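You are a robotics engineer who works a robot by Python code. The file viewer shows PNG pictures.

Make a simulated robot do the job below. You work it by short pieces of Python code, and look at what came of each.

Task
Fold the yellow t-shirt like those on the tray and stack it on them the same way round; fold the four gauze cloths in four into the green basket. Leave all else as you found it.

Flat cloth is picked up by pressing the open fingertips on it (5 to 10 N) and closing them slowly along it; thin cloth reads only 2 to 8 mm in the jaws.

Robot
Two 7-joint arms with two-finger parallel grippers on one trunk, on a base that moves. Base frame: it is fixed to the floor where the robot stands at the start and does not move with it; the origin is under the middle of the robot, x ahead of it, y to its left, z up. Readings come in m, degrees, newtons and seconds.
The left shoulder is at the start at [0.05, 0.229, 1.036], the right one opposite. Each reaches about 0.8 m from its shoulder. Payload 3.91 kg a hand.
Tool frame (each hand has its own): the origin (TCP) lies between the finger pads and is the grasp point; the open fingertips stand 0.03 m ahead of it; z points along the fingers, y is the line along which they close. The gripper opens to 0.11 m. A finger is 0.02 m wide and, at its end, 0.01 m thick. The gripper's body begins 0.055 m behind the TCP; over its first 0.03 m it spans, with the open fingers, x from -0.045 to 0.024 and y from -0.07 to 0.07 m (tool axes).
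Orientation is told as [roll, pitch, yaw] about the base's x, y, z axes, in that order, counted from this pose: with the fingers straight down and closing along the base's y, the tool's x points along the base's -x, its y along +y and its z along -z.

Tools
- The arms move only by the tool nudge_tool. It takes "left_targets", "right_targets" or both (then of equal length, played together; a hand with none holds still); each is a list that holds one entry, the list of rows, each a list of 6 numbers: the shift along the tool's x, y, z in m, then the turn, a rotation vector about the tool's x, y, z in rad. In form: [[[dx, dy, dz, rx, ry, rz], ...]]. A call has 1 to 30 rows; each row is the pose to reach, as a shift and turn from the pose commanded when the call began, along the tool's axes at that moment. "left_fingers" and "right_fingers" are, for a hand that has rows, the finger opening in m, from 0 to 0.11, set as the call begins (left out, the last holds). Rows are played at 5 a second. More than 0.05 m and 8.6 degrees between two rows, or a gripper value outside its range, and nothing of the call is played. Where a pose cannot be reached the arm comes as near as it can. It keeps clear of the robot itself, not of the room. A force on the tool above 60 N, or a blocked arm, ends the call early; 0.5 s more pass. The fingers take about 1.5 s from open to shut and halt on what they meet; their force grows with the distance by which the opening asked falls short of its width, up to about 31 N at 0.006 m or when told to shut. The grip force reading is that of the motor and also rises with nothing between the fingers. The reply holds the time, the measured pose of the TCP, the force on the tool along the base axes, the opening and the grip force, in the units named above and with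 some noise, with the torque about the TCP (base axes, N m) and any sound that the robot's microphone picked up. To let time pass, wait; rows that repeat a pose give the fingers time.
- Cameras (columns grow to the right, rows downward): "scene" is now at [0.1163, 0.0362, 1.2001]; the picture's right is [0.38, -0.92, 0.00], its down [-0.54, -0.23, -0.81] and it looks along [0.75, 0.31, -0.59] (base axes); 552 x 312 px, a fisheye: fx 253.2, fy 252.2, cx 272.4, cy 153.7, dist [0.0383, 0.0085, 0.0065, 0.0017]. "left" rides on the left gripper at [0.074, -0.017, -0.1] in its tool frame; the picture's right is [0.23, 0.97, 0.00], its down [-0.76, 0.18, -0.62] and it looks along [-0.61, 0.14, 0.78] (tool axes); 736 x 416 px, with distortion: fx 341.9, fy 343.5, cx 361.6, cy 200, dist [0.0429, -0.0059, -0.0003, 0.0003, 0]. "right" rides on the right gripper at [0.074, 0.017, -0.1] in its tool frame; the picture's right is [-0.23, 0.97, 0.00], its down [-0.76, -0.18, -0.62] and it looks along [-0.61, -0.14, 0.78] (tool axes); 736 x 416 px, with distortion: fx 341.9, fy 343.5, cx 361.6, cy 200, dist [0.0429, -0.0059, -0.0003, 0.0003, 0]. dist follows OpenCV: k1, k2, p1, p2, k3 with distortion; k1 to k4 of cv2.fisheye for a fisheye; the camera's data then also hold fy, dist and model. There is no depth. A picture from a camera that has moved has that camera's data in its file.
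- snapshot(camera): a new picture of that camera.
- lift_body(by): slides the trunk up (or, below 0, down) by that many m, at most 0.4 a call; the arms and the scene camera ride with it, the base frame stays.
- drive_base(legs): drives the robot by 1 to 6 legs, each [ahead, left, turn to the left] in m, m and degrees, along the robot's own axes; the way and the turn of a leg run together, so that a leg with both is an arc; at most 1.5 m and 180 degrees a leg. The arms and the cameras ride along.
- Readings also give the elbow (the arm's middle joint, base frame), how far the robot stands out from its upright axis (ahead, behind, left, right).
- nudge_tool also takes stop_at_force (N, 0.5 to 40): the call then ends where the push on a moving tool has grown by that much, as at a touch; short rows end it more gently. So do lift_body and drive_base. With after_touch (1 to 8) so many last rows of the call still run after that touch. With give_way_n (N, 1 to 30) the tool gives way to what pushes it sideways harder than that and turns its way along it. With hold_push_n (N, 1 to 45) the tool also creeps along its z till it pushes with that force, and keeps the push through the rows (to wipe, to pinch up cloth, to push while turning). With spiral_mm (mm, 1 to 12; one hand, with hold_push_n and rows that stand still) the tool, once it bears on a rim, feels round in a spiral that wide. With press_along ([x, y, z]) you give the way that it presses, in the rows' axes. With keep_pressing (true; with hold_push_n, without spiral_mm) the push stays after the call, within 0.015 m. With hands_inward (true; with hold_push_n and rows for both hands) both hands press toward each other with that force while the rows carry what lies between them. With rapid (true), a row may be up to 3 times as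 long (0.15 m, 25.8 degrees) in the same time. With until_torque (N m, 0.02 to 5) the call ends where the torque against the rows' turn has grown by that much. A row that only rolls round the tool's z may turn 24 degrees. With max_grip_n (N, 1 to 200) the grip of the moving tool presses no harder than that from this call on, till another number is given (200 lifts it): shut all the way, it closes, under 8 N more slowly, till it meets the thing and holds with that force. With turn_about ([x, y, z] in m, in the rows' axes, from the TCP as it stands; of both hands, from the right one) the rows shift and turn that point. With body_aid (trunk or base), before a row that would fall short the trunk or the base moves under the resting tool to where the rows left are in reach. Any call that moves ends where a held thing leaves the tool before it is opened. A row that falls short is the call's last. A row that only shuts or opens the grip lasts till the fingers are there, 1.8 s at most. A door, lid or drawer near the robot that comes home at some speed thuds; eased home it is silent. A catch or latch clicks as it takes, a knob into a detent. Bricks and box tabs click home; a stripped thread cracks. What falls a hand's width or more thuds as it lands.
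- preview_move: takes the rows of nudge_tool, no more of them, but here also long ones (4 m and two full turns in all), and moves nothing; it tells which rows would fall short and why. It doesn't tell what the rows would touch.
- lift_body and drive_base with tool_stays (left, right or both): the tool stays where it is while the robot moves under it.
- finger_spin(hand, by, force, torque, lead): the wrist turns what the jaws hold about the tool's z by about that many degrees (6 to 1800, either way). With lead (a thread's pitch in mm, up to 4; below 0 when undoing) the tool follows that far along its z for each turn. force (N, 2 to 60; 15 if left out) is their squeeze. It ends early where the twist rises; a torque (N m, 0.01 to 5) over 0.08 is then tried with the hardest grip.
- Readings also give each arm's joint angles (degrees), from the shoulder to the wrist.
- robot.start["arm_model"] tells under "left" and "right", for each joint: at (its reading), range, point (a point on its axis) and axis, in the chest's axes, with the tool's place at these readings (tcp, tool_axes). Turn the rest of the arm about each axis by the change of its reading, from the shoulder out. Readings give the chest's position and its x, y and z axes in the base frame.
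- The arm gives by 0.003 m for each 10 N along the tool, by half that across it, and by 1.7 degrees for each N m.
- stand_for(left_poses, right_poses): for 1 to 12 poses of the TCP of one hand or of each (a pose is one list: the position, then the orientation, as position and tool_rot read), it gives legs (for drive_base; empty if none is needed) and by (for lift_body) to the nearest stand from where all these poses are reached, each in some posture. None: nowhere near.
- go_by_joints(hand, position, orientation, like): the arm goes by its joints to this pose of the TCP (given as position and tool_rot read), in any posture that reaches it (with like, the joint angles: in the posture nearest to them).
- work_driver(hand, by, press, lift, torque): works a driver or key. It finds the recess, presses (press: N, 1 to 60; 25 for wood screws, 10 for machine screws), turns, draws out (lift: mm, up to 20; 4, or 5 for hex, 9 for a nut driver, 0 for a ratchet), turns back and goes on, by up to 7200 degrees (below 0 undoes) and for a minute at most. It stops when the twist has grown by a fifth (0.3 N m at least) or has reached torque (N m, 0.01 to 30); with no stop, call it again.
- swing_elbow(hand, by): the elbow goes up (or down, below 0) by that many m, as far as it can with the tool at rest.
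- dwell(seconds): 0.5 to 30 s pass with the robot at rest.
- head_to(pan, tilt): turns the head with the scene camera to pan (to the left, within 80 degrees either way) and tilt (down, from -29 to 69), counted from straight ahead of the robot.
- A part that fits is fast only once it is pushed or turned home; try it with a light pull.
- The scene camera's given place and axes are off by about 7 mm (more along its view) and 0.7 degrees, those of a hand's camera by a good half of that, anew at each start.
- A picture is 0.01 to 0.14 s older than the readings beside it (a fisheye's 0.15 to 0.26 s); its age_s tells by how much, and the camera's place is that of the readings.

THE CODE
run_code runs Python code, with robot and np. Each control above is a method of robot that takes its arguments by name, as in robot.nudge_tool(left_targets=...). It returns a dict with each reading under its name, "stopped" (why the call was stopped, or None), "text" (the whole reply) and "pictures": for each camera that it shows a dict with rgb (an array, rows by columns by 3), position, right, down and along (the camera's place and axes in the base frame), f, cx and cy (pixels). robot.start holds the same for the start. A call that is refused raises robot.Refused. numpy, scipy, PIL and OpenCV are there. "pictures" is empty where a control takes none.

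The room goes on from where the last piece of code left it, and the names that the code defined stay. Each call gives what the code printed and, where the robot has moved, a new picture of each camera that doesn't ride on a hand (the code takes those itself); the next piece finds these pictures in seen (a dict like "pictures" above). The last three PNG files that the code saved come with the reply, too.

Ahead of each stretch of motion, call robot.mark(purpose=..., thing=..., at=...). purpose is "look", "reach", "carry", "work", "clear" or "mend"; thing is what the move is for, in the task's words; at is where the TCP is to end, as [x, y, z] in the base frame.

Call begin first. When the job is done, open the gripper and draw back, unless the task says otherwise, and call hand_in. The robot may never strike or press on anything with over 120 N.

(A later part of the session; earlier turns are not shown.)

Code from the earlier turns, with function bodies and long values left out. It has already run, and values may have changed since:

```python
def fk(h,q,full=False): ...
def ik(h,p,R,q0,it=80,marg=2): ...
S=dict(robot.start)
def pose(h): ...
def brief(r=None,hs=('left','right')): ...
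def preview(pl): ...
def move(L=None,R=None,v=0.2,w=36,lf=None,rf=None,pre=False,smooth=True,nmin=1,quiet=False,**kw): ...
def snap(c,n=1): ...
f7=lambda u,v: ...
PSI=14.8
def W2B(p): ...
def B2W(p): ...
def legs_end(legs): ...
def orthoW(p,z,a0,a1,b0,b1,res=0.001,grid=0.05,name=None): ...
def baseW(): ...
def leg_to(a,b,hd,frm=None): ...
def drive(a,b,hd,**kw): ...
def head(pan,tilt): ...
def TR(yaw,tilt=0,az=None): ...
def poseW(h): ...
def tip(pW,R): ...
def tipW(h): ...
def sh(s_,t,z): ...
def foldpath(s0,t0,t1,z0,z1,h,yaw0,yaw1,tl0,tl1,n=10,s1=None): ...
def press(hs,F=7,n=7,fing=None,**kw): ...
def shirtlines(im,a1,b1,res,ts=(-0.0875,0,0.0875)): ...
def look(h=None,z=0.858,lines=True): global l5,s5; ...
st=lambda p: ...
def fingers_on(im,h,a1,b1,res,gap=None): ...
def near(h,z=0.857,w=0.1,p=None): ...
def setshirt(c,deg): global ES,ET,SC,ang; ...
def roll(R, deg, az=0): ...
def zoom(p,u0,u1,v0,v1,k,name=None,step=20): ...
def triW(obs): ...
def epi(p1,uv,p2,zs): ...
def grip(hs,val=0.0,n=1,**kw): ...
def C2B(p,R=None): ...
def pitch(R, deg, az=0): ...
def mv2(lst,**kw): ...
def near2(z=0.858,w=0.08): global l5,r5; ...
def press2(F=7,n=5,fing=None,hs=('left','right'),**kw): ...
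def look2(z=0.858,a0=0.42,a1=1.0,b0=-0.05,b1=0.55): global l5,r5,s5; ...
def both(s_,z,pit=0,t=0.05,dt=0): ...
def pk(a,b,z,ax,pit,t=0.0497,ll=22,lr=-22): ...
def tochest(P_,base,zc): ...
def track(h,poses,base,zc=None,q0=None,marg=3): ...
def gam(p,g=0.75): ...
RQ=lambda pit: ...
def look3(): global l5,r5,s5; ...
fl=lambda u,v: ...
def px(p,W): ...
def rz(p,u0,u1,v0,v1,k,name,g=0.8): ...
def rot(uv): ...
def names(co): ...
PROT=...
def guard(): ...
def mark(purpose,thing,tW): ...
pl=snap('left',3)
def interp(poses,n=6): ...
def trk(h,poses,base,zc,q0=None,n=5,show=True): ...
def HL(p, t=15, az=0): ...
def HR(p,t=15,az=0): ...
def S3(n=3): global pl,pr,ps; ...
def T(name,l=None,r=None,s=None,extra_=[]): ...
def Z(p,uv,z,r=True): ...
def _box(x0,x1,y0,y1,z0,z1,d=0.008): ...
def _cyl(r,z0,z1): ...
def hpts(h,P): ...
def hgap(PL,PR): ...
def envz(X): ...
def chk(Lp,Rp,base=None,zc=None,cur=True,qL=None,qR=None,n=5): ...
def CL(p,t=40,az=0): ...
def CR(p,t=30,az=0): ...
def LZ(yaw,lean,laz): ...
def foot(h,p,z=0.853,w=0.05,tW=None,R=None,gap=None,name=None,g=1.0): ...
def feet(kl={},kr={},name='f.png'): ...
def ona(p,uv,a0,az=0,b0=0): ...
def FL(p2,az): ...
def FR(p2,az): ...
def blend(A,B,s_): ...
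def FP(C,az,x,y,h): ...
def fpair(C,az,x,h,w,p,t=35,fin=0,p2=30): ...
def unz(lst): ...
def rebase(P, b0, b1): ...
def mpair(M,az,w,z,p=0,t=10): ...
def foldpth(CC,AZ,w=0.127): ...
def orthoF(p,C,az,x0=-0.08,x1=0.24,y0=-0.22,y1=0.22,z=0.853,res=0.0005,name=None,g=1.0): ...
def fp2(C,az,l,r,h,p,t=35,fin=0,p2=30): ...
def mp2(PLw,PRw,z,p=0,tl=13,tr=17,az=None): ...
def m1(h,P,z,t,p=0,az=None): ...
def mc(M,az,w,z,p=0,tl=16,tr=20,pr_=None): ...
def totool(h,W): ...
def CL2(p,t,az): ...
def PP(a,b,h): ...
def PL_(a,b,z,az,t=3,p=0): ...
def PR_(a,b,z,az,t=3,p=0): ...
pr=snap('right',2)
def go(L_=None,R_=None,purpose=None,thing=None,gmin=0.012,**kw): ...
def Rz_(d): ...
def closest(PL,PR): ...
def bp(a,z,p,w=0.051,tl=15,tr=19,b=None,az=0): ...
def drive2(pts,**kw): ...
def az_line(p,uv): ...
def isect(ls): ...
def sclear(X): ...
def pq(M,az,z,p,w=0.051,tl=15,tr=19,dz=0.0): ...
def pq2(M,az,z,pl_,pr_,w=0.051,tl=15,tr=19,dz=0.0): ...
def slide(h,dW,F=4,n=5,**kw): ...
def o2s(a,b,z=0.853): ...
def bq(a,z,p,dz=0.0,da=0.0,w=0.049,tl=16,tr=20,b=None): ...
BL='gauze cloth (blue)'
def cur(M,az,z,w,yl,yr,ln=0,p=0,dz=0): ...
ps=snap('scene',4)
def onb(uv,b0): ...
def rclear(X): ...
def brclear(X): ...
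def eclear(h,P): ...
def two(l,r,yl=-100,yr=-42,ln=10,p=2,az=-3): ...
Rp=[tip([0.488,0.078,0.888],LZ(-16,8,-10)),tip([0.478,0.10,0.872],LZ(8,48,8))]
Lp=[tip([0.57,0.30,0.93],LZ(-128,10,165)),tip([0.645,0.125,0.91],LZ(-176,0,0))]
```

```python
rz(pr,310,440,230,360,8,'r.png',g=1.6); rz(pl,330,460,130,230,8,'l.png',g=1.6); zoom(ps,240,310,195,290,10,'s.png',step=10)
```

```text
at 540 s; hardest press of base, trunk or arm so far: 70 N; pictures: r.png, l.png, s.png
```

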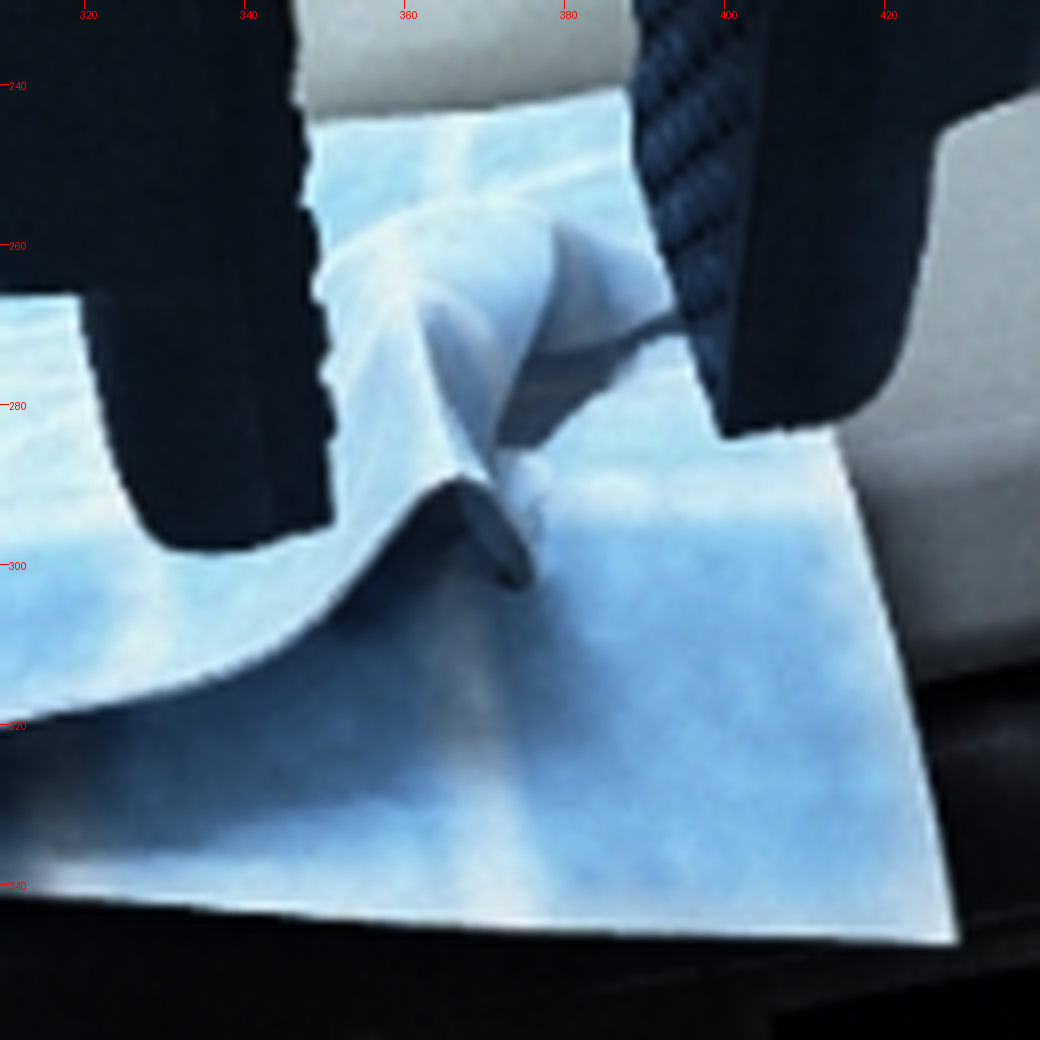

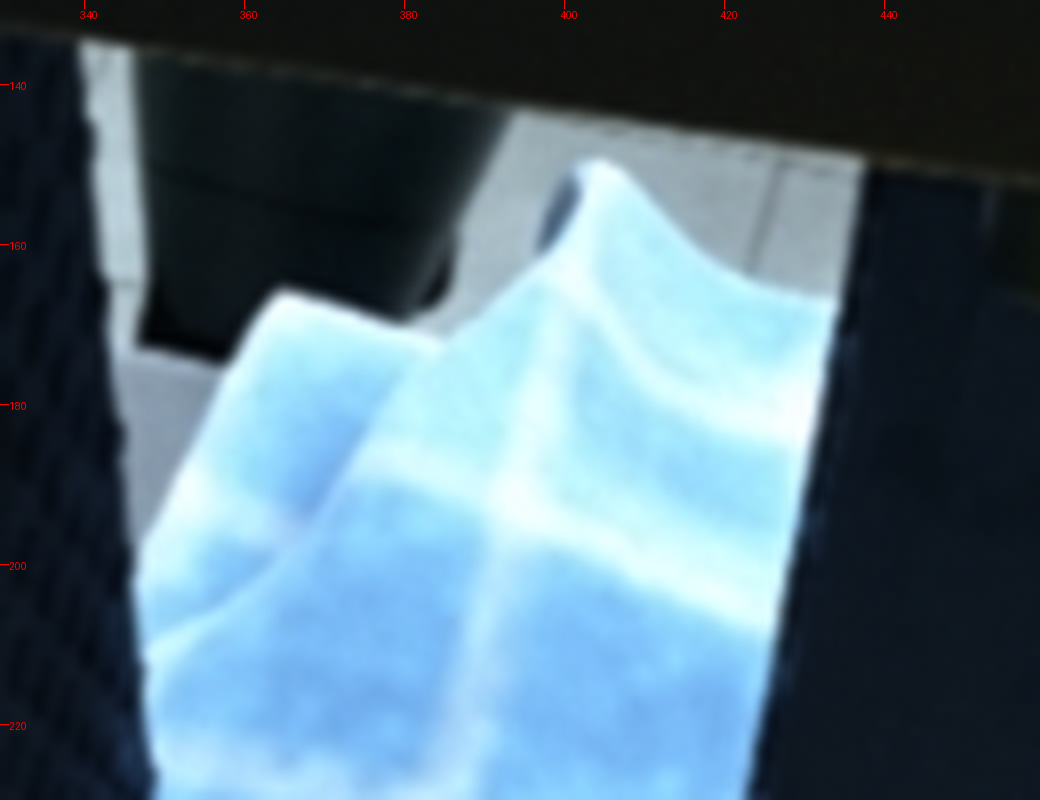

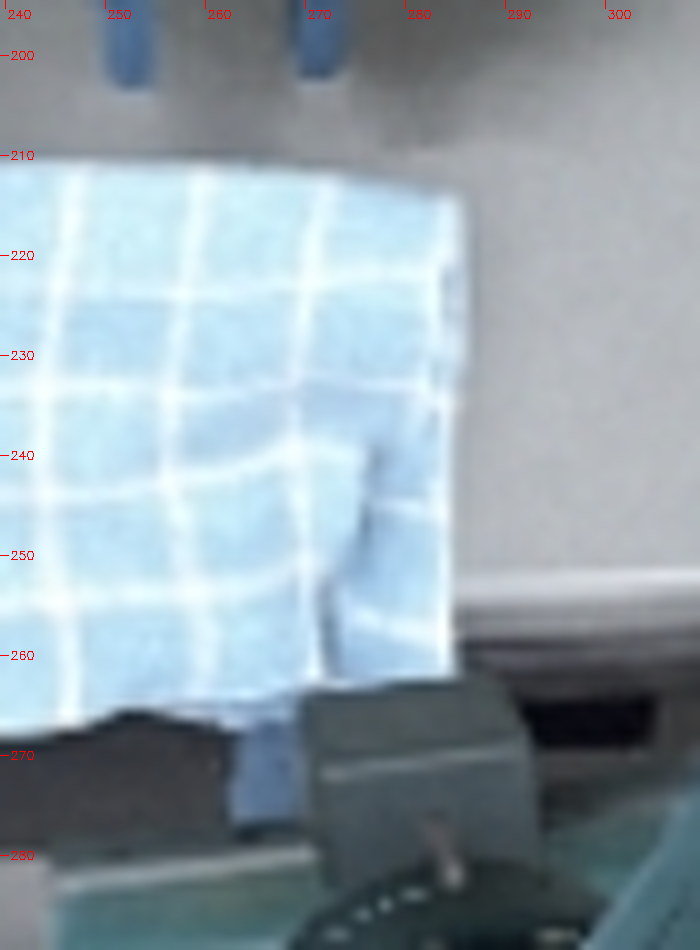

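```python
ap=T('apex',l=(403,150),r=(367,289))
T('botcorner',l=(365,166),r=(429,347))
T('side2',l=(375,187),r=(379,258))
print('mid node on a=0.503',ona(pr,rot((375,303)),0.503), 'tip?',Z(pr,(367,295),0.848),'line8 hem',ona(pr,rot((324,317)),0.504), 'bot hem',ona(pr,rot((324,341)),0.507),ona(pr,rot((372,345)),0.505))
print('fold corner',Z(pl,(287,295),0.856),Z(pl,(445,341),0.856),Z(pl,(585,385),0.856))
print(tipW('right'),tipW('left'))
foot('left',pl,z=0.855,w=0.06,tW=[0.645,0.105,0.855],name='f.png');
```

```text
apex [0.5053 0.1064 0.8553] [0.0001, 0.0001]
botcorner [0.5003 0.0761 0.8229] [0.0041, 0.0041]
side2 [0.5551 0.0977 0.8599] [0.0001, 0.0001]
mid node on a=0.503 [0.503  0.1035 0.848 ] tip? [0.5187 0.1077 0.848 ] line8 hem [0.504  0.1308 0.8451] bot hem [0.507  0.1336 0.8314] [0.505  0.1089 0.8257]
fold corner [0.6472 0.0733 0.856 ] [0.6462 0.1639 0.856 ] [0.6462 0.2312 0.856 ]
[0.4778 0.1009 0.872 ] [0.644  0.1235 0.9081]
at 540 s; hardest press of base, trunk or arm so far: 70 N; pictures: f.png
```

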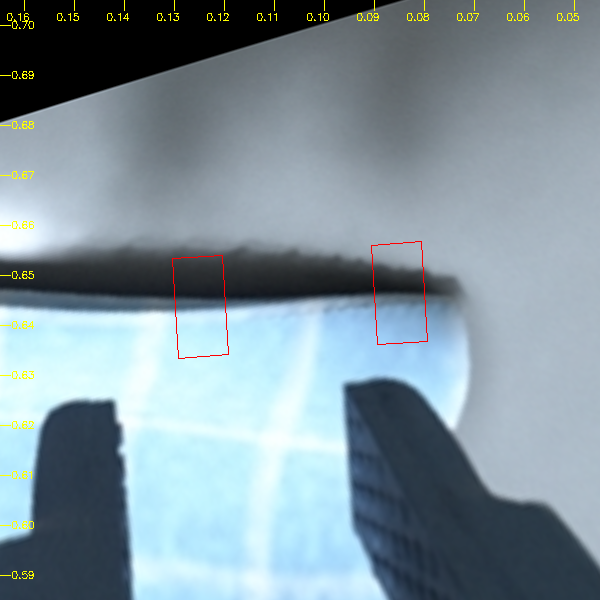

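```python
Rr=LZ(8,48,8); Rl=LZ(-179,0,0)
Rp=[tip([0.484,0.105,0.842],Rr),tip([0.497,0.106,0.832],Rr),tip([0.510,0.106,0.842],Rr),tip([0.520,0.106,0.852],Rr)]
Lp=[tip([0.641,0.114,0.89],Rl),tip([0.638,0.106,0.876],Rl),tip([0.636,0.102,0.866],Rl),tip([0.636,0.101,0.860],Rl)]
ok=go(Lp,Rp,'mend',BL,v=0.05)
S3(2); rz(pr,280,480,200,380,5,'r.png',g=1.5); rz(pl,250,500,110,330,4,'l.png',g=1.5)
```

```text
min gap 0.095 env 0.094 elbR b -0.09
preview 9 rows: every row is in reach
  > left joints allow a turn about the tool's z of: [50.0, -290.0]
  > right joints allow a turn about the tool's z of: [240.0, -60.0]
  > hardest press of base, trunk or arm so far: 70 N
  > stops so far: 2
  left [0.5883, 0.2609, 0.8906] [0.0, -0.2, -164.2] F [-0.6, 0.5, 0.5] gap 0.0299 0.1 q [83.8, 7.4, -93.7, 68.3, 86.1, -83.7, -117.1]
  right [0.4551, 0.2261, 0.8723] [0.0, -48.2, 22.6] F [0.3, 0.8, 0.4] gap 0.02 0.1 q [106.7, -4.5, -135.9, 124.9, -146.0, 76.0, -36.7]
  t 542.2 base [0.0856, 0.1342, 14.4] chest [0.0854, 0.1364, 1.1499]
at 542 s; hardest press of base, trunk or arm so far: 70 N; pictures: scene, r.png, l.png
```

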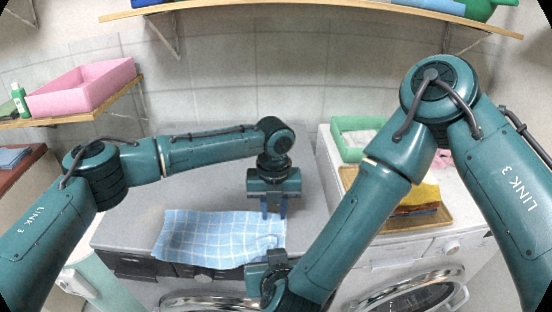

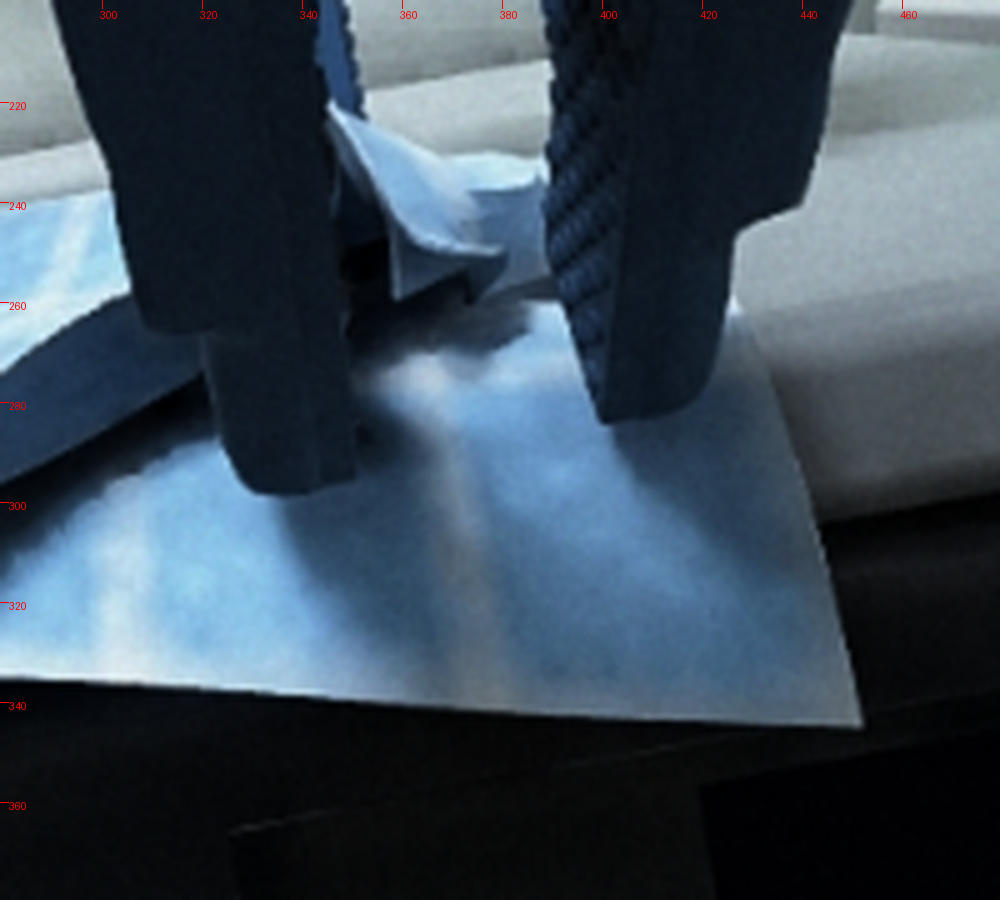

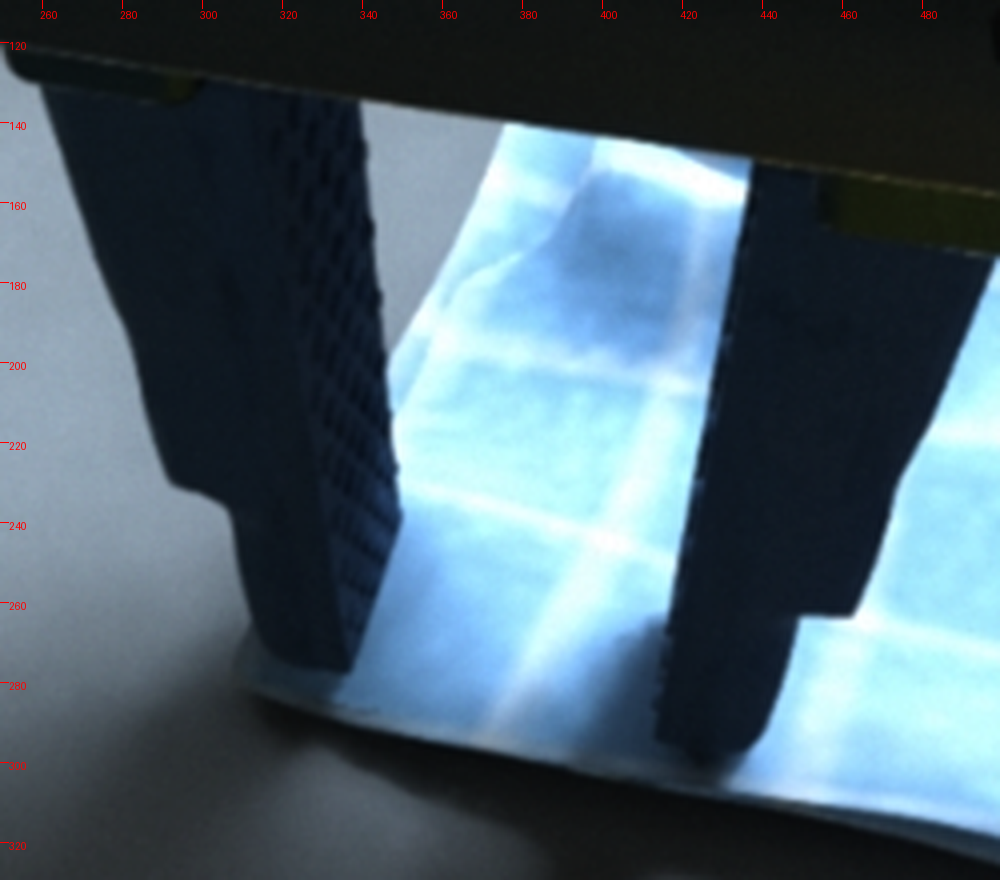

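```python
Rp=[tip([0.521,0.090,0.853],Rr),tip([0.520,0.07,0.854],Rr),tip([0.515,0.052,0.852],Rr),tip([0.500,0.040,0.852],LZ(8,50,14))]
ok=go(None,Rp,'mend',BL,v=0.05)
S3(2); rz(pr,120,480,180,400,4,'r.png',g=1.5); zoom(ps,240,310,195,290,10,'s.png',step=10)
```

```text
min gap 0.095 env 0.095 elbR b -0.14
preview 9 rows: every row is in reach
  > right joints allow a turn about the tool's z of: [0.0, 0.0]
  > hardest press of base, trunk or arm so far: 70 N
  > stops so far: 2
  right [0.4538, 0.1571, 0.8723] [6.5, -49.2, 20.0] F [1.0, 0.1, -0.1] gap 0.02 0.0 q [108.0, 4.7, -146.6, 136.8, -163.7, 77.4, -28.2]
  t 544.5 base [0.0856, 0.1342, 14.4] chest [0.0856, 0.1359, 1.1503]
at 544 s; hardest press of base, trunk or arm so far: 70 N; pictures: scene, r.png, s.png
```

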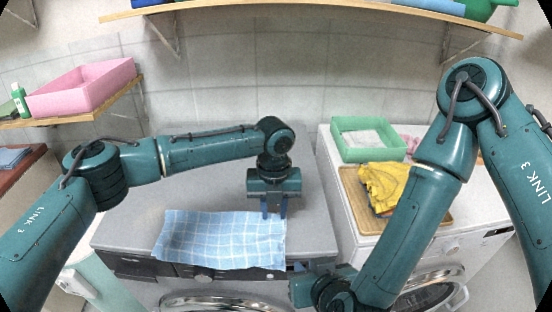

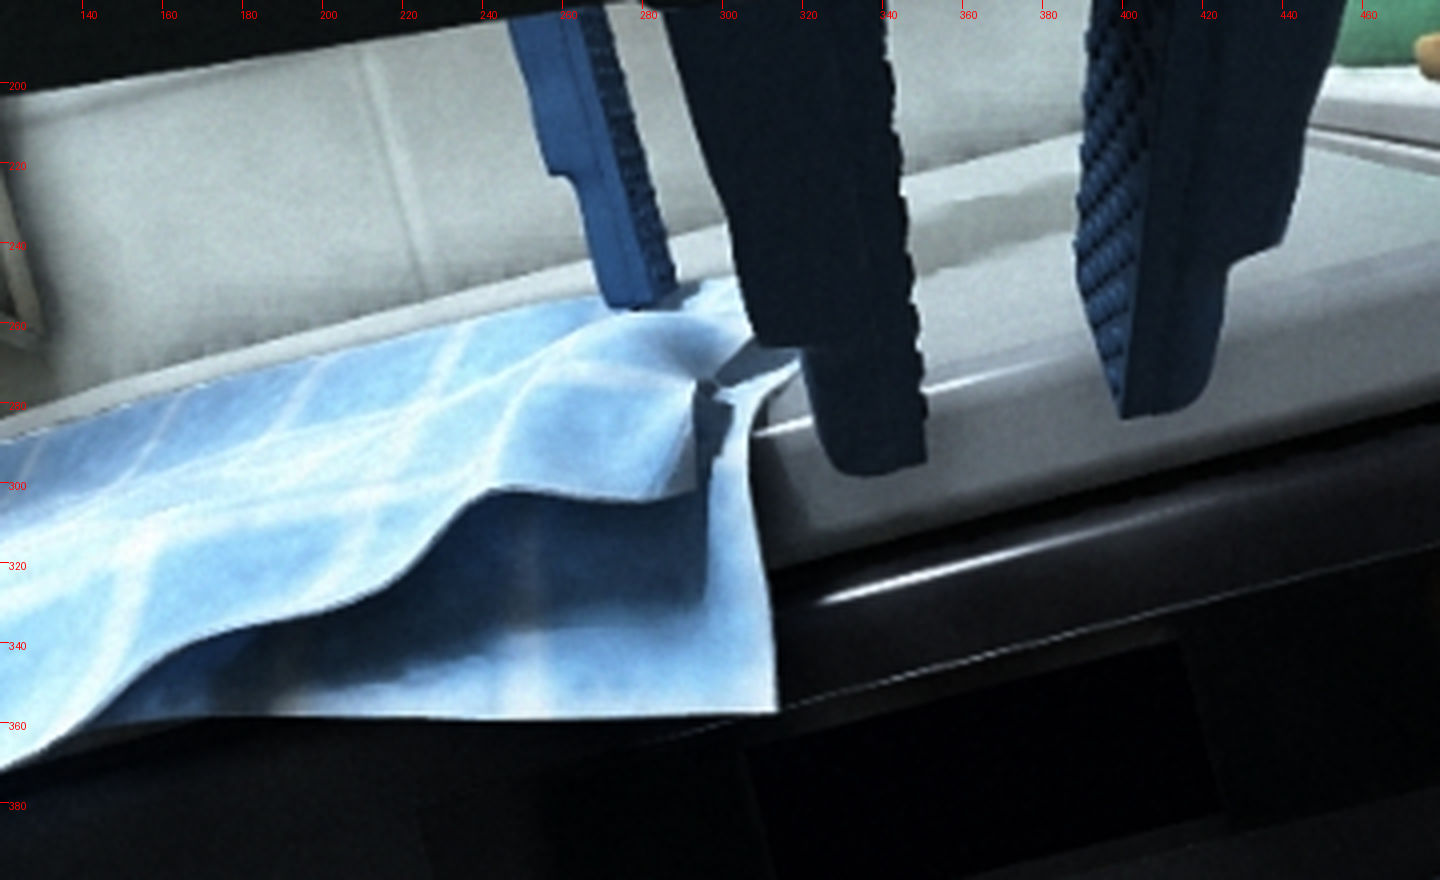

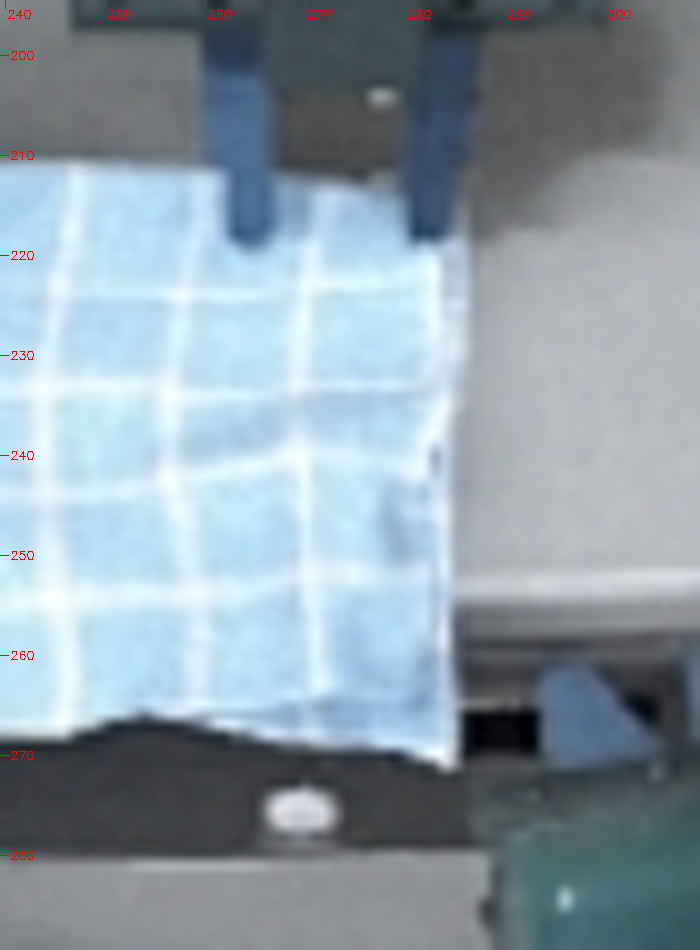

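```python
T('top',r=(293,301),s=(283,264)); T('bot',r=(313,357),s=(285,271.5))
print(ona(pr,rot((293,301)),0.507),ona(pr,rot((313,357)),0.505))
def RC(az,p=-72,tr=20): return pq2([0,0],az,0,0,p,tr=tr)[1][1]
for az in(-100,-108):
    Rc=RC(az); print(az,B2W(Rc[:,2]),B2W(Rc[:,0]),B2W(Rc[:,1]))
    Rm=blend(pose('right'),tip([0.49,0.055,0.84],Rc),0.5)[1]
    Rp=[tip([0.482,0.04,0.848],Rm),tip([0.492,0.06,0.84],Rc),tip([0.515,0.10,0.835],Rc),tip([0.513,0.10,0.853],Rc)]
    chk([pose('left')]*4,Rp)
    print(move(R=Rp,pre=True)['text'][:600])
```

```text
top [0.5162 0.0839 0.8434] [0.0006, 0.0006]
bot [0.5124 0.0795 0.8162] [0.0012, 0.0012]
[0.507  0.0814 0.8455] [0.505  0.0783 0.8189]
-100 [ 0.492   0.8207 -0.2904] [ 0.8689 -0.4835  0.1057] [-0.0537 -0.3043 -0.9511]
Traceback (most recent call last):
  File "code236", line 6, in <module>
    Rm=blend(pose('right'),tip([0.49,0.055,0.84],Rc),0.5)[1]
       ~~~~~^^^^^^^^^^^^^^^^^^^^^^^^^^^^^^^^^^^^^^^^^^^^^
  File "code104", line 4, in blend
    def blend(A,B,s_): return Slerp([0,1],Rot.from_matrix([A,B]))(s_).as_matrix()
                                          ~~~~~~~~~~~~~~~^^^^^^^
ValueError: setting an array element with a sequence. The requested array has an inhomogeneous shape after 3 dimensions. The detected shape was (2, 2, 3) + inhomogeneous part.
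at 544 s; hardest press of base, trunk or arm so far: 70 N; pictures: none, as the robot has not moved
```

```python
for az in(-100,-108):
    Rc=RC(az); print(az,B2W(Rc[:,2]),B2W(Rc[:,0]),B2W(Rc[:,1]))
    Rm=blend(pose('right')[1],Rc,0.5)
    Rp=[tip([0.482,0.04,0.848],Rm),tip([0.492,0.06,0.836],Rc),tip([0.517,0.10,0.828],Rc),tip([0.513,0.10,0.853],Rc)]
    chk([pose('left')]*4,Rp)
    print(move(R=Rp,pre=True)['text'][:600])
```

```text
-100 [ 0.492   0.8207 -0.2904] [ 0.8689 -0.4835  0.1057] [-0.0537 -0.3043 -0.9511]
0 L 0.000 [84, 7, -94, 68, 86, -84, -117] R 0.007 [107, 6, -144, 136, -161, 78, -31] elbR b -0.14 z 1.23 elbL z 1.12 gap 0.123 env 0.095 0.521
1 L 0.000 [84, 7, -94, 68, 86, -84, -117] R 0.110 [108, -16, -144, 140, -161, 100, -71] elbR b -0.12 z 1.21 elbL z 1.12 gap 0.129 env 0.095 0.519
2 L 0.000 [84, 7, -94, 68, 86, -84, -117] R 0.207 [125, -20, -144, 141, -161, 75, -126] elbR b -0.01 z 1.24 elbL z 1.12 gap 0.122 env 0.095 0.009
3 L 0.000 [84, 7, -94, 68, 86, -84, -117] R 0.206 [125, -20, -144, 131, -161, 63, -129] elbR b -0.01 z 1.30 elbL z 1.12 gap 0.095 env 0.095 -0.019
4 L 0.000 [84, 7, -94, 68, 86, -84, -117] R 0.197 [128, -20, -144, 134, -161, 64, -127] elbR b -0.01 z 1.30 elbL z 1.12 gap 0.095 env 0.095 -0.014
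preview 21 rows: right hand would fall short: row 1, 2, 3, 4, 5, 6, 7, 8, 9, 10, 11, 12, 13, 14, 15, 16, 17, 18, 19, 20, 21 (row 1: joint 3, 5 at its end (1 is at the shoulder); short by 0.004 m and 4.0 degrees; another posture of the arm reaches the last pose; with body_aid the robot looks for a place from which the rows are in reach)
right hand would fall short: row 1, 2, 3, 4, 5, 6, 7, 8, 9, 10, 11, 12, 13, 14, 15, 16, 17, 18, 19, 20, 21 (row 1: joint 3, 5 at its end (1 is at the shoulder); short by 0.004 m and 4.0 degrees; another posture of the arm reaches the last pose; with body_aid the robot looks for a place from which the rows are in reach)
-108 [ 0.6014  0.7443 -0.2904] [ 0.7932 -0.5997  0.1057] [-0.0955 -0.2939 -0.9511]
0 L 0.000 [84, 7, -94, 68, 86, -84, -117] R 0.007 [107, 6, -144, 136, -161, 78, -31] elbR b -0.14 z 1.23 elbL z 1.12 gap 0.123 env 0.095 0.521
1 L 0.000 [84, 7, -94, 68, 86, -84, -117] R 0.093 [105, -13, -144, 139, -161, 100, -73] elbR b -0.12 z 1.21 elbL z 1.12 gap 0.129 env 0.095 0.518
2 L 0.000 [84, 7, -94, 68, 86, -84, -117] R 0.178 [123, -20, -144, 141, -161, 80, -122] elbR b -0.02 z 1.23 elbL z 1.12 gap 0.130 env 0.095 0.535
3 L 0.000 [84, 7, -94, 68, 86, -84, -117] R 0.177 [115, -20, -144, 129, -161, 77, -129] elbR b -0.01 z 1.26 elbL z 1.12 gap 0.103 env 0.095 -0.016
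4 L 0.000 [84, 7, -94, 68, 86, -84, -117] R 0.165 [111, -20, -144, 131, -161, 86, -131] elbR b -0.01 z 1.24 elbL z 1.12 gap 0.103 env 0.095 -0.011
preview 21 rows: right hand would fall short: row 1, 2, 3, 4, 5, 6, 7, 8, 9, 10, 11, 12, 13, 14, 15, 16, 17, 18, 19, 20, 21 (row 1: joint 3, 5 at its end (1 is at the shoulder); short by 0.004 m and 4.0 degrees; another posture of the arm reaches the last pose; with body_aid the robot looks for a place from which the rows are in reach)
right hand would fall short: row 1, 2, 3, 4, 5, 6, 7, 8, 9, 10, 11, 12, 13, 14, 15, 16, 17, 18, 19, 20, 21 (row 1: joint 3, 5 at its end (1 is at the shoulder); short by 0.004 m and 4.0 degrees; another posture of the arm reaches the last pose; with body_aid the robot looks for a place from which the rows are in reach)
at 544 s; hardest press of base, trunk or arm so far: 70 N; pictures: scene
```

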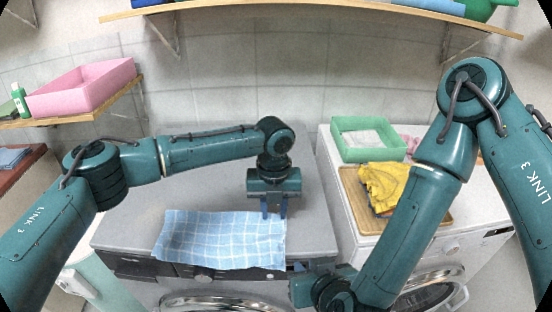

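```python
def postures(h,P,base=None,zc=None,n=60,seed=0):
    base=base or baseW(); zc=zc or S['chest position'][2]
    p,R=tochest(P,base,zc); rng=np.random.default_rng(seed); rg=np.array(robot.start['arm_model'][h]['range']); out=[]
    hd=np.radians(base[2]); Rb_=np.array([[np.cos(hd),-np.sin(hd),0],[np.sin(hd),np.cos(hd),0],[0,0,1]])
    for i in range(n):
        q=rg[:,0]+rng.random(7)*(rg[:,1]-rg[:,0])
        for k in range(4): q,e=ik(h,p,R,q,marg=3)
        if e<0.002: out.append((np.round(q).astype(int).tolist(),np.round(Rb_@fk(h,q,True)[2][3]+np.array([base[0],base[1],zc]),2).tolist()))
    return sorted(out,key=lambda x:x[1][2])
Rc=RC(-100)
for o in postures('right',tip([0.517,0.10,0.828],Rc)): print(o)
print('now')
for o in postures('right',pose('right')): print(o)
```

```text
([-14, -8, -3, 116, 57, -66, -164], [0.11, -0.08, 0.85])
([-14, -5, -5, 116, -123, 64, 17], [0.11, -0.09, 0.85])
([-14, -15, 2, 116, 54, -73, -169], [0.11, -0.04, 0.86])
([-14, -20, 5, 116, -128, 76, 8], [0.12, -0.02, 0.86])
([-14, -15, 2, 116, 54, -73, -169], [0.11, -0.04, 0.86])
([-6, 23, -26, 116, -117, 37, 37], [0.15, -0.23, 0.86])
([-14, -20, 5, 116, -128, 76, 8], [0.12, -0.02, 0.86])
([-14, -20, 5, 116, -128, 76, 8], [0.12, -0.02, 0.86])
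([-14, -15, 2, 116, 54, -73, -169], [0.11, -0.04, 0.86])
([-3, 29, -32, 116, -117, 31, 42], [0.17, -0.26, 0.87])
([5, 37, -43, 116, 59, -22, -127], [0.2, -0.3, 0.9])
([15, 44, -56, 116, -136, 13, 75], [0.24, -0.32, 0.93])
([17, 45, -58, 116, -140, 12, 80], [0.24, -0.33, 0.93])
([23, 47, -65, 116, -156, 10, 100], [0.26, -0.34, 0.94])
([24, 47, -67, 116, -161, 10, 105], [0.26, -0.34, 0.95])
([24, 47, -67, 116, -161, 10, 105], [0.26, -0.34, 0.95])
([23, 47, -66, 116, -159, 10, 103], [0.26, -0.34, 0.95])
([30, 49, -74, 116, -6, -9, -46], [0.28, -0.34, 0.96])
([28, 48, -71, 116, 4, -9, -58], [0.27, -0.34, 0.96])
([31, 49, -75, 116, -9, -9, -44], [0.28, -0.34, 0.96])
([34, 49, -79, 116, -21, -10, -30], [0.29, -0.34, 0.97])
([34, 49, -78, 116, 161, 10, 148], [0.29, -0.34, 0.97])
([34, 49, -79, 116, 160, 10, 149], [0.29, -0.34, 0.97])
([34, 49, -79, 116, 159, 10, 151], [0.29, -0.34, 0.97])
([34, 49, -79, 116, 160, 10, 149], [0.29, -0.34, 0.97])
([38, 50, -83, 116, 149, 11, 162], [0.3, -0.35, 0.98])
([40, 50, -86, 116, 143, 12, 169], [0.3, -0.35, 0.99])
([40, 50, -86, 116, 143, 12, 168], [0.3, -0.35, 0.99])
([53, 49, -102, 116, -55, -18, 13], [0.34, -0.34, 1.02])
([68, 45, -120, 116, 118, 28, -152], [0.37, -0.33, 1.06])
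([83, 36, -139, 116, -63, -41, 40], [0.42, -0.3, 1.1])
([83, 36, -139, 116, -63, -41, 40], [0.42, -0.3, 1.1])
now
([-17, -4, -30, 137, 161, 73, -169], [0.09, -0.09, 0.85])
([-17, -4, -30, 137, 161, 73, -169], [0.09, -0.09, 0.85])
([-17, -4, -30, 137, 161, 73, -169], [0.09, -0.09, 0.85])
([6, 24, -49, 137, -12, -83, 46], [0.21, -0.23, 0.86])
([-25, -20, -23, 137, -19, -67, -8], [0.06, -0.01, 0.88])
([-25, -20, -23, 137, -19, -67, -8], [0.06, -0.01, 0.88])
([-25, -20, -23, 137, -19, -67, -8], [0.06, -0.01, 0.88])
([-25, -20, -23, 137, -19, -67, -8], [0.06, -0.01, 0.88])
([19, 32, -62, 137, -8, -86, 61], [0.26, -0.27, 0.9])
([40, 38, -83, 137, -3, -88, 80], [0.33, -0.3, 0.96])
([78, 32, -119, 137, 8, -86, 112], [0.43, -0.27, 1.09])
([83, 29, -124, 137, 9, -85, 118], [0.44, -0.26, 1.11])
([83, 29, -124, 137, 9, -85, 118], [0.44, -0.26, 1.11])
([83, 29, -124, 137, 9, -85, 118], [0.44, -0.26, 1.11])
([97, 18, -137, 137, 13, -82, 135], [0.46, -0.21, 1.17])
([99, 16, -138, 137, 14, -81, 137], [0.47, -0.2, 1.18])
([105, 9, -144, 137, 16, -79, 147], [0.47, -0.16, 1.21])
([105, 9, -144, 137, 16, -79, 147], [0.47, -0.16, 1.22])
at 544 s; hardest press of base, trunk or arm so far: 70 N; pictures: none, as the robot has not moved
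```

```python
def Rof(h,q):
    hd=np.radians(baseW()[2]+PSI); Rb=np.array([[np.cos(hd),-np.sin(hd),0],[np.sin(hd),np.cos(hd),0],[0,0,1]])
    return Rb@fk(h,q)[1]
def desc(R):
    z=B2W(R[:,2]);x=B2W(R[:,0]); return 'lean %.0f az %.0f cam %s'%(np.degrees(np.arccos(-z[2])),np.degrees(np.arctan2(z[1],z[0])),np.round(x,2))
q0=np.array(S['right_joint angles']); print(desc(Rof('right',q0)),desc(pose('right')[1]))
q1=np.array([60,47,-110,116,-58,-22,22.])
for s_ in np.linspace(0,1,7): print(round(s_,2),desc(Rof('right',q0+(q1-q0)*s_)))
Rp=[tip([0.485,0.035,0.865],Rof('right',q0+(q1-q0)*0.2)),tip([0.475,0.035,0.875],Rof('right',q0+(q1-q0)*0.4)),tip([0.47,0.04,0.87],Rof('right',q0+(q1-q0)*0.6)),tip([0.475,0.048,0.855],Rof('right',q0+(q1-q0)*0.8)),tip([0.49,0.06,0.836],Rc),tip([0.517,0.10,0.828],Rc)]
chk([pose('left')]*6,Rp)
print(move(R=Rp,pre=True)['text'][:600])
```

```text
lean 49 az 14 cam [-0.65 -0.06 -0.76] lean 50 az 14 cam [-0.65 -0.06 -0.76]
0.0 lean 49 az 14 cam [-0.65 -0.06 -0.76]
0.17 lean 24 az 17 cam [-0.89  0.31 -0.34]
0.33 lean 14 az 94 cam [-0.72  0.67  0.18]
0.5 lean 35 az 119 cam [-0.18  0.81  0.56]
0.67 lean 56 az 108 cam [0.48 0.6  0.64]
0.83 lean 70 az 87 cam [0.9  0.1  0.41]
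1.0 lean 73 az 60 cam [ 0.87 -0.48  0.06]
0 L 0.000 [84, 7, -94, 68, 86, -84, -117] R 0.007 [107, 6, -144, 136, -161, 78, -31] elbR b -0.14 z 1.23 elbL z 1.12 gap 0.123 env 0.095 0.521
1 L 0.000 [84, 7, -94, 68, 86, -84, -117] R 0.000 [117, 20, -135, 130, -117, 46, -40] elbR b -0.22 z 1.24 elbL z 1.12 gap 0.069 env 0.095 0.119
2 L 0.000 [84, 7, -94, 68, 86, -84, -117] R 0.000 [111, 33, -129, 116, -65, 44, -63] elbR b -0.28 z 1.23 elbL z 1.12 gap 0.029 env 0.095 0.088
3 L 0.000 [84, 7, -94, 68, 86, -84, -117] R 0.000 [95, 45, -122, 107, -37, 44, -60] elbR b -0.33 z 1.16 elbL z 1.12 gap 0.024 env 0.095 0.021
4 L 0.000 [84, 7, -94, 68, 86, -84, -117] R 0.000 [76, 56, -115, 110, -13, 28, -54] elbR b -0.37 z 1.10 elbL z 1.12 gap 0.021 env 0.095 -0.012
5 L 0.000 [84, 7, -94, 68, 86, -84, -117] R 0.000 [20, 57, -65, 122, 11, -6, -66] elbR b -0.38 z 0.98 elbL z 1.12 gap 0.087 env 0.095 -0.019
6 L 0.000 [84, 7, -94, 68, 86, -84, -117] R 0.000 [26, 48, -69, 116, 12, -9, -66] elbR b -0.36 z 0.95 elbL z 1.12 gap 0.095 env 0.095 -0.019
preview 35 rows: right hand would fall short: row 22, 23, 24, 25, 26, 27, 28, 29, 30 (row 22: joint 3, 5 at its end (1 is at the shoulder); short by 0.005 m and 181.0 degrees; another posture of the arm reaches the last pose; with body_aid the robot looks for a place from which the rows are in reach)
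right hand would fall short: row 22, 23, 24, 25, 26, 27, 28, 29, 30 (row 22: joint 3, 5 at its end (1 is at the shoulder); short by 0.005 m and 181.0 degrees; another posture of the arm reaches the last pose; with body_aid the robot looks for a place from which the rows are in reach)
at 544 s; hardest press of base, trunk or arm so far: 70 N; pictures: scene
```

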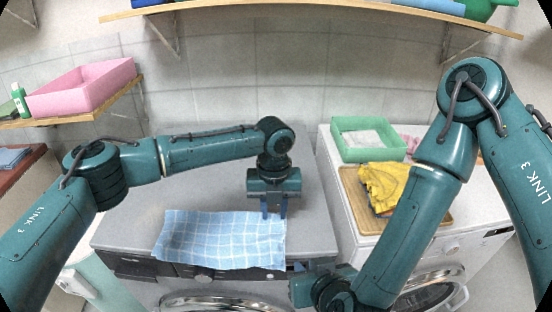

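```python
def boxd(X,lo,hi):
    d=np.maximum(np.maximum(np.array(lo)-X,X-np.array(hi)),0); dd=np.linalg.norm(d,axis=1)
    ins=np.minimum(X-np.array(lo),np.array(hi)-X).min(1); return np.where(dd>0,dd,-ins)
def mclear(h,P,fing=True):
    X=hpts(h,P)
    if not fing: X=X[(X-B2W(P[0]))@B2W(P[1][:,2])<-0.05]
    return min(boxd(X,[0.533,-0.037,0],[1.1,0.557,0.851]).min(),boxd(X,[0.555,-0.69,0],[1.1,-0.083,0.851]).min(),boxd(X,[0.555,-0.362,0],[0.815,-0.088,0.876]).min(),boxd(X,[0.59,-0.32,0],[0.77,-0.125,0.946]).min())
def RD(az,down,roll):
    # right-hand flat clamp: fingers toward az, 'down' below level, camera on the right/far side, raised by roll
    z=np.array([np.cos(np.radians(az))*np.cos(np.radians(down)),np.sin(np.radians(az))*np.cos(np.radians(down)),-np.sin(np.radians(down))])
    x=np.array([np.sin(np.radians(az)),-np.cos(np.radians(az)),0]); y=np.cross(z,x)
    x,y=x*np.cos(np.radians(roll))-y*np.sin(np.radians(roll)),y*np.cos(np.radians(roll))+x*np.sin(np.radians(roll))
    return np.stack([W2B(x),W2B(y),W2B(z)],1)
Rc=RD(52,17,18); print(desc(Rc),B2W(Rc[:,1]))
Rp=[tip([0.485,0.03,0.865],Rof('right',q0+(q1-q0)*0.2)),tip([0.468,0.025,0.875],Rof('right',q0+(q1-q0)*0.4)),tip([0.46,0.03,0.87],Rof('right',q0+(q1-q0)*0.6)),tip([0.465,0.04,0.858],blend(Rof('right',q0+(q1-q0)*0.8),Rc,0.2)),tip([0.485,0.06,0.836],Rc),tip([0.515,0.10,0.828],Rc)]
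chk([pose('left')]*6,Rp)
I=interp([pose('right')]+Rp,4); print(np.round([mclear('right',P,False) for P in I],3)); print(np.round([mclear('right',P) for P in I],3))
print(move(R=Rp[:3],pre=True)['text'][:300])
```

```text
lean 73 az 52 cam [ 0.81 -0.51  0.3 ] [ 0.0723 -0.4094 -0.9095]
0 L 0.000 [84, 7, -94, 68, 86, -84, -117] R 0.007 [107, 6, -144, 136, -161, 78, -31] elbR b -0.14 z 1.23 elbL z 1.12 gap 0.123 env 0.095 0.521
1 L 0.000 [84, 7, -94, 68, 86, -84, -117] R 0.000 [118, 21, -136, 131, -117, 46, -40] elbR b -0.22 z 1.24 elbL z 1.12 gap 0.069 env 0.095 0.119
2 L 0.000 [84, 7, -94, 68, 86, -84, -117] R 0.000 [112, 35, -131, 118, -65, 43, -63] elbR b -0.29 z 1.24 elbL z 1.12 gap 0.037 env 0.095 0.088
3 L 0.000 [84, 7, -94, 68, 86, -84, -117] R 0.000 [97, 47, -125, 110, -37, 43, -61] elbR b -0.34 z 1.17 elbL z 1.12 gap 0.037 env 0.095 0.021
4 L 0.000 [84, 7, -94, 68, 86, -84, -117] R 0.000 [71, 62, -112, 117, -8, 20, -58] elbR b -0.39 z 1.09 elbL z 1.12 gap 0.038 env 0.095 0.004
5 L 0.000 [84, 7, -94, 68, 86, -84, -117] R 0.000 [6, 52, -54, 126, -1, -13, -72] elbR b -0.39 z 0.95 elbL z 1.12 gap 0.113 env 0.095 0.031
6 L 0.000 [84, 7, -94, 68, 86, -84, -117] R 0.000 [14, 43, -59, 119, 1, -17, -74] elbR b -0.35 z 0.92 elbL z 1.12 gap 0.107 env 0.095 0.002
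[0.097 0.101 0.103 0.104 0.105 0.105 0.101 0.096 0.089 0.074 0.056 0.039 0.019 0.02  0.02  0.019 0.031 0.024 0.024 0.038 0.055 0.048 0.042 0.03  0.018]
[0.097 0.101 0.103 0.104 0.105 0.105 0.101 0.096 0.089 0.074 0.056 0.039 0.019 0.02  0.02  0.019 0.031 0.024 0.024 0.038 0.055 0.048 0.042 0.03  0.018]
preview 21 rows: every row is in reach
every row is in reach
at 544 s; hardest press of base, trunk or arm so far: 70 N; pictures: scene
```

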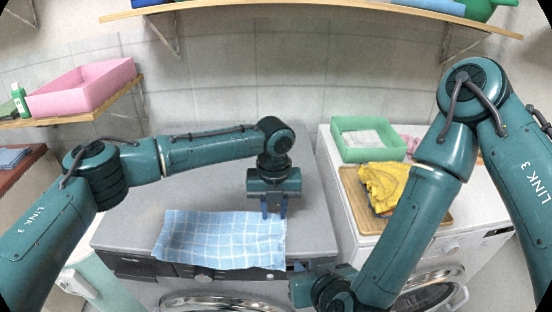

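```python
Rp=[tip([0.485,0.03,0.868],Rof('right',q0+(q1-q0)*0.2)),tip([0.468,0.025,0.884],Rof('right',q0+(q1-q0)*0.4)),tip([0.46,0.03,0.882],Rof('right',q0+(q1-q0)*0.6))]
ok=go(None,Rp,'reach',BL,rf=0.055,w=40)
Rp2=[tip([0.46,0.04,0.866],blend(Rof('right',q0+(q1-q0)*0.8),Rc,0.2)),tip([0.478,0.052,0.836],Rc)]
chk([pose('left')]*2,Rp2)
print(move(R=Rp2,pre=True)['text'][:500])
```

```text
min gap 0.037 env 0.033 elbR b -0.34
preview 19 rows: every row is in reach
Traceback (most recent call last):
  File "code242", line 2, in <module>
    ok=go(None,Rp,'reach',BL,rf=0.055,w=40)
  File "code150", line 14, in go
    if purpose: mark(purpose,thing,B2W((L_ or R_)[-1][0]))
                ~~~~^^^^^^^^^^^^^^^^^^^^^^^^^^^^^^^^^^^^^^
  File "code79", line 12, in mark
    guard()
    ~~~~~^^
  File "code79", line 9, in guard
    assert not bad, bad
           ^^^^^^^
AssertionError: ['Rc']
at 544 s; hardest press of base, trunk or arm so far: 70 N; pictures: scene
```

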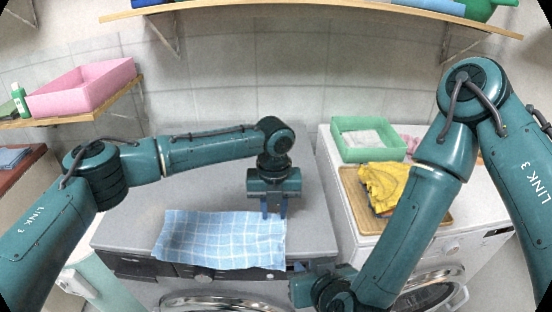

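```python
Rk=Rc; Rc=PROT['Rc']; guard(); print(list(PROT.keys()))
ok=go(None,Rp,'reach',BL,rf=0.055,w=40)
Rp2=[tip([0.46,0.04,0.866],blend(Rof('right',q0+(q1-q0)*0.8),Rk,0.2)),tip([0.478,0.052,0.836],Rk)]
chk([pose('left')]*2,Rp2)
print(move(R=Rp2,pre=True)['text'][:500])
```

```text
['Kd', 'Rc', 'ray', 'proj', 'R0', 'Rot', '_M', 'rod', 'fk', 'rpy2R', 'robot', 'pose', 'Slerp', 'PchipInterpolator', 'torows', 'upd', 'brief', 'extra', 'play', 'preview', 'plan', 'sP', 'cP', 'ortho', 'W2B', 'B2W', 'PSI', 'leg_to', 'baseW', 'toolR', 'tip', 'sh', 'TR', 'tipW', 'snap', 'orthoW', 'save', 'shirtlines', 'fingers_on', 'tri', 'onz', 'pitch', 'move', 'near', 'zoom', 'tochest', 'ik', 'mv2', 'press', 'press2', 'grip', 'drive', 'head', 'roll', 'track', 'triW', 'px', 'pk', 'rz', 'rot', 'eclear']
min gap 0.037 env 0.033 elbR b -0.34
preview 19 rows: every row is in reach
  > right joints allow a turn about the tool's z of: [250.0, -130.0]
  > hardest press of base, trunk or arm so far: 70 N
  > stops so far: 2
  right [0.4511, 0.1268, 0.9002] [-28.9, 41.0, -92.0] F [0.1, 0.0, -0.4] gap 0.0548 0.0 q [89.1, 51.8, -112.6, 110.5, -46.0, 48.8, -53.9]
  t 548.7 base [0.0856, 0.1342, 14.4] chest [0.0855, 0.1359, 1.15]
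0 L 0.000 [84, 7, -94, 68, 86, -84, -117] R 0.000 [89, 52, -113, 111, -46, 49, -54] elbR b -0.36 z 1.14 elbL z 1.12 gap 0.039 env 0.095 0.030
1 L 0.000 [84, 7, -94, 68, 86, -84, -117] R 0.000 [66, 64, -105, 119, -19, 20, -48] elbR b -0.39 z 1.08 elbL z 1.12 gap 0.041 env 0.095 0.015
2 L 0.000 [84, 7, -94, 68, 86, -84, -117] R 0.000 [7, 55, -56, 127, -12, -12, -60] elbR b -0.39 z 0.96 elbL z 1.12 gap 0.117 env 0.095 0.034
preview 15 rows: every row is in reach
every row is in reach
at 549 s; hardest press of base, trunk or arm so far: 70 N; pictures: scene
```

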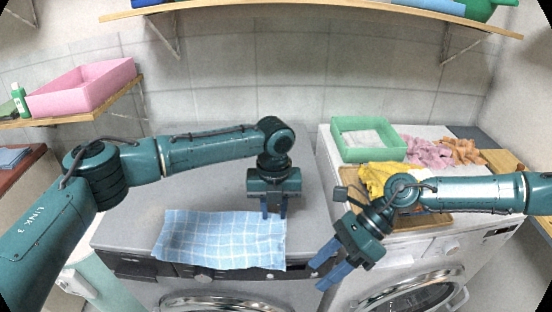

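```python
ok=go(None,Rp2,'reach',BL,rf=0.055,w=40)
S3(3); rz(pr,0,736,0,416,2,'r.png',g=1.2); zoom(ps,240,330,195,300,9,'s.png',step=10)
```

```text
min gap 0.040 env 0.016 elbR b -0.39
preview 13 rows: every row is in reach
  > right joints allow a turn about the tool's z of: [320.0, -190.0]
  > hardest press of base, trunk or arm so far: 70 N
  > stops so far: 2
  right [0.4373, 0.1462, 0.8453] [-71.8, 17.3, 162.6] F [0.8, 0.0, -0.7] gap 0.0548 0.0 q [8.2, 55.7, -57.7, 126.5, -14.0, -12.2, -57.4]
  t 551.8 base [0.0856, 0.1342, 14.4] chest [0.0858, 0.1363, 1.1522]
at 552 s; hardest press of base, trunk or arm so far: 70 N; pictures: scene, r.png, s.png
```

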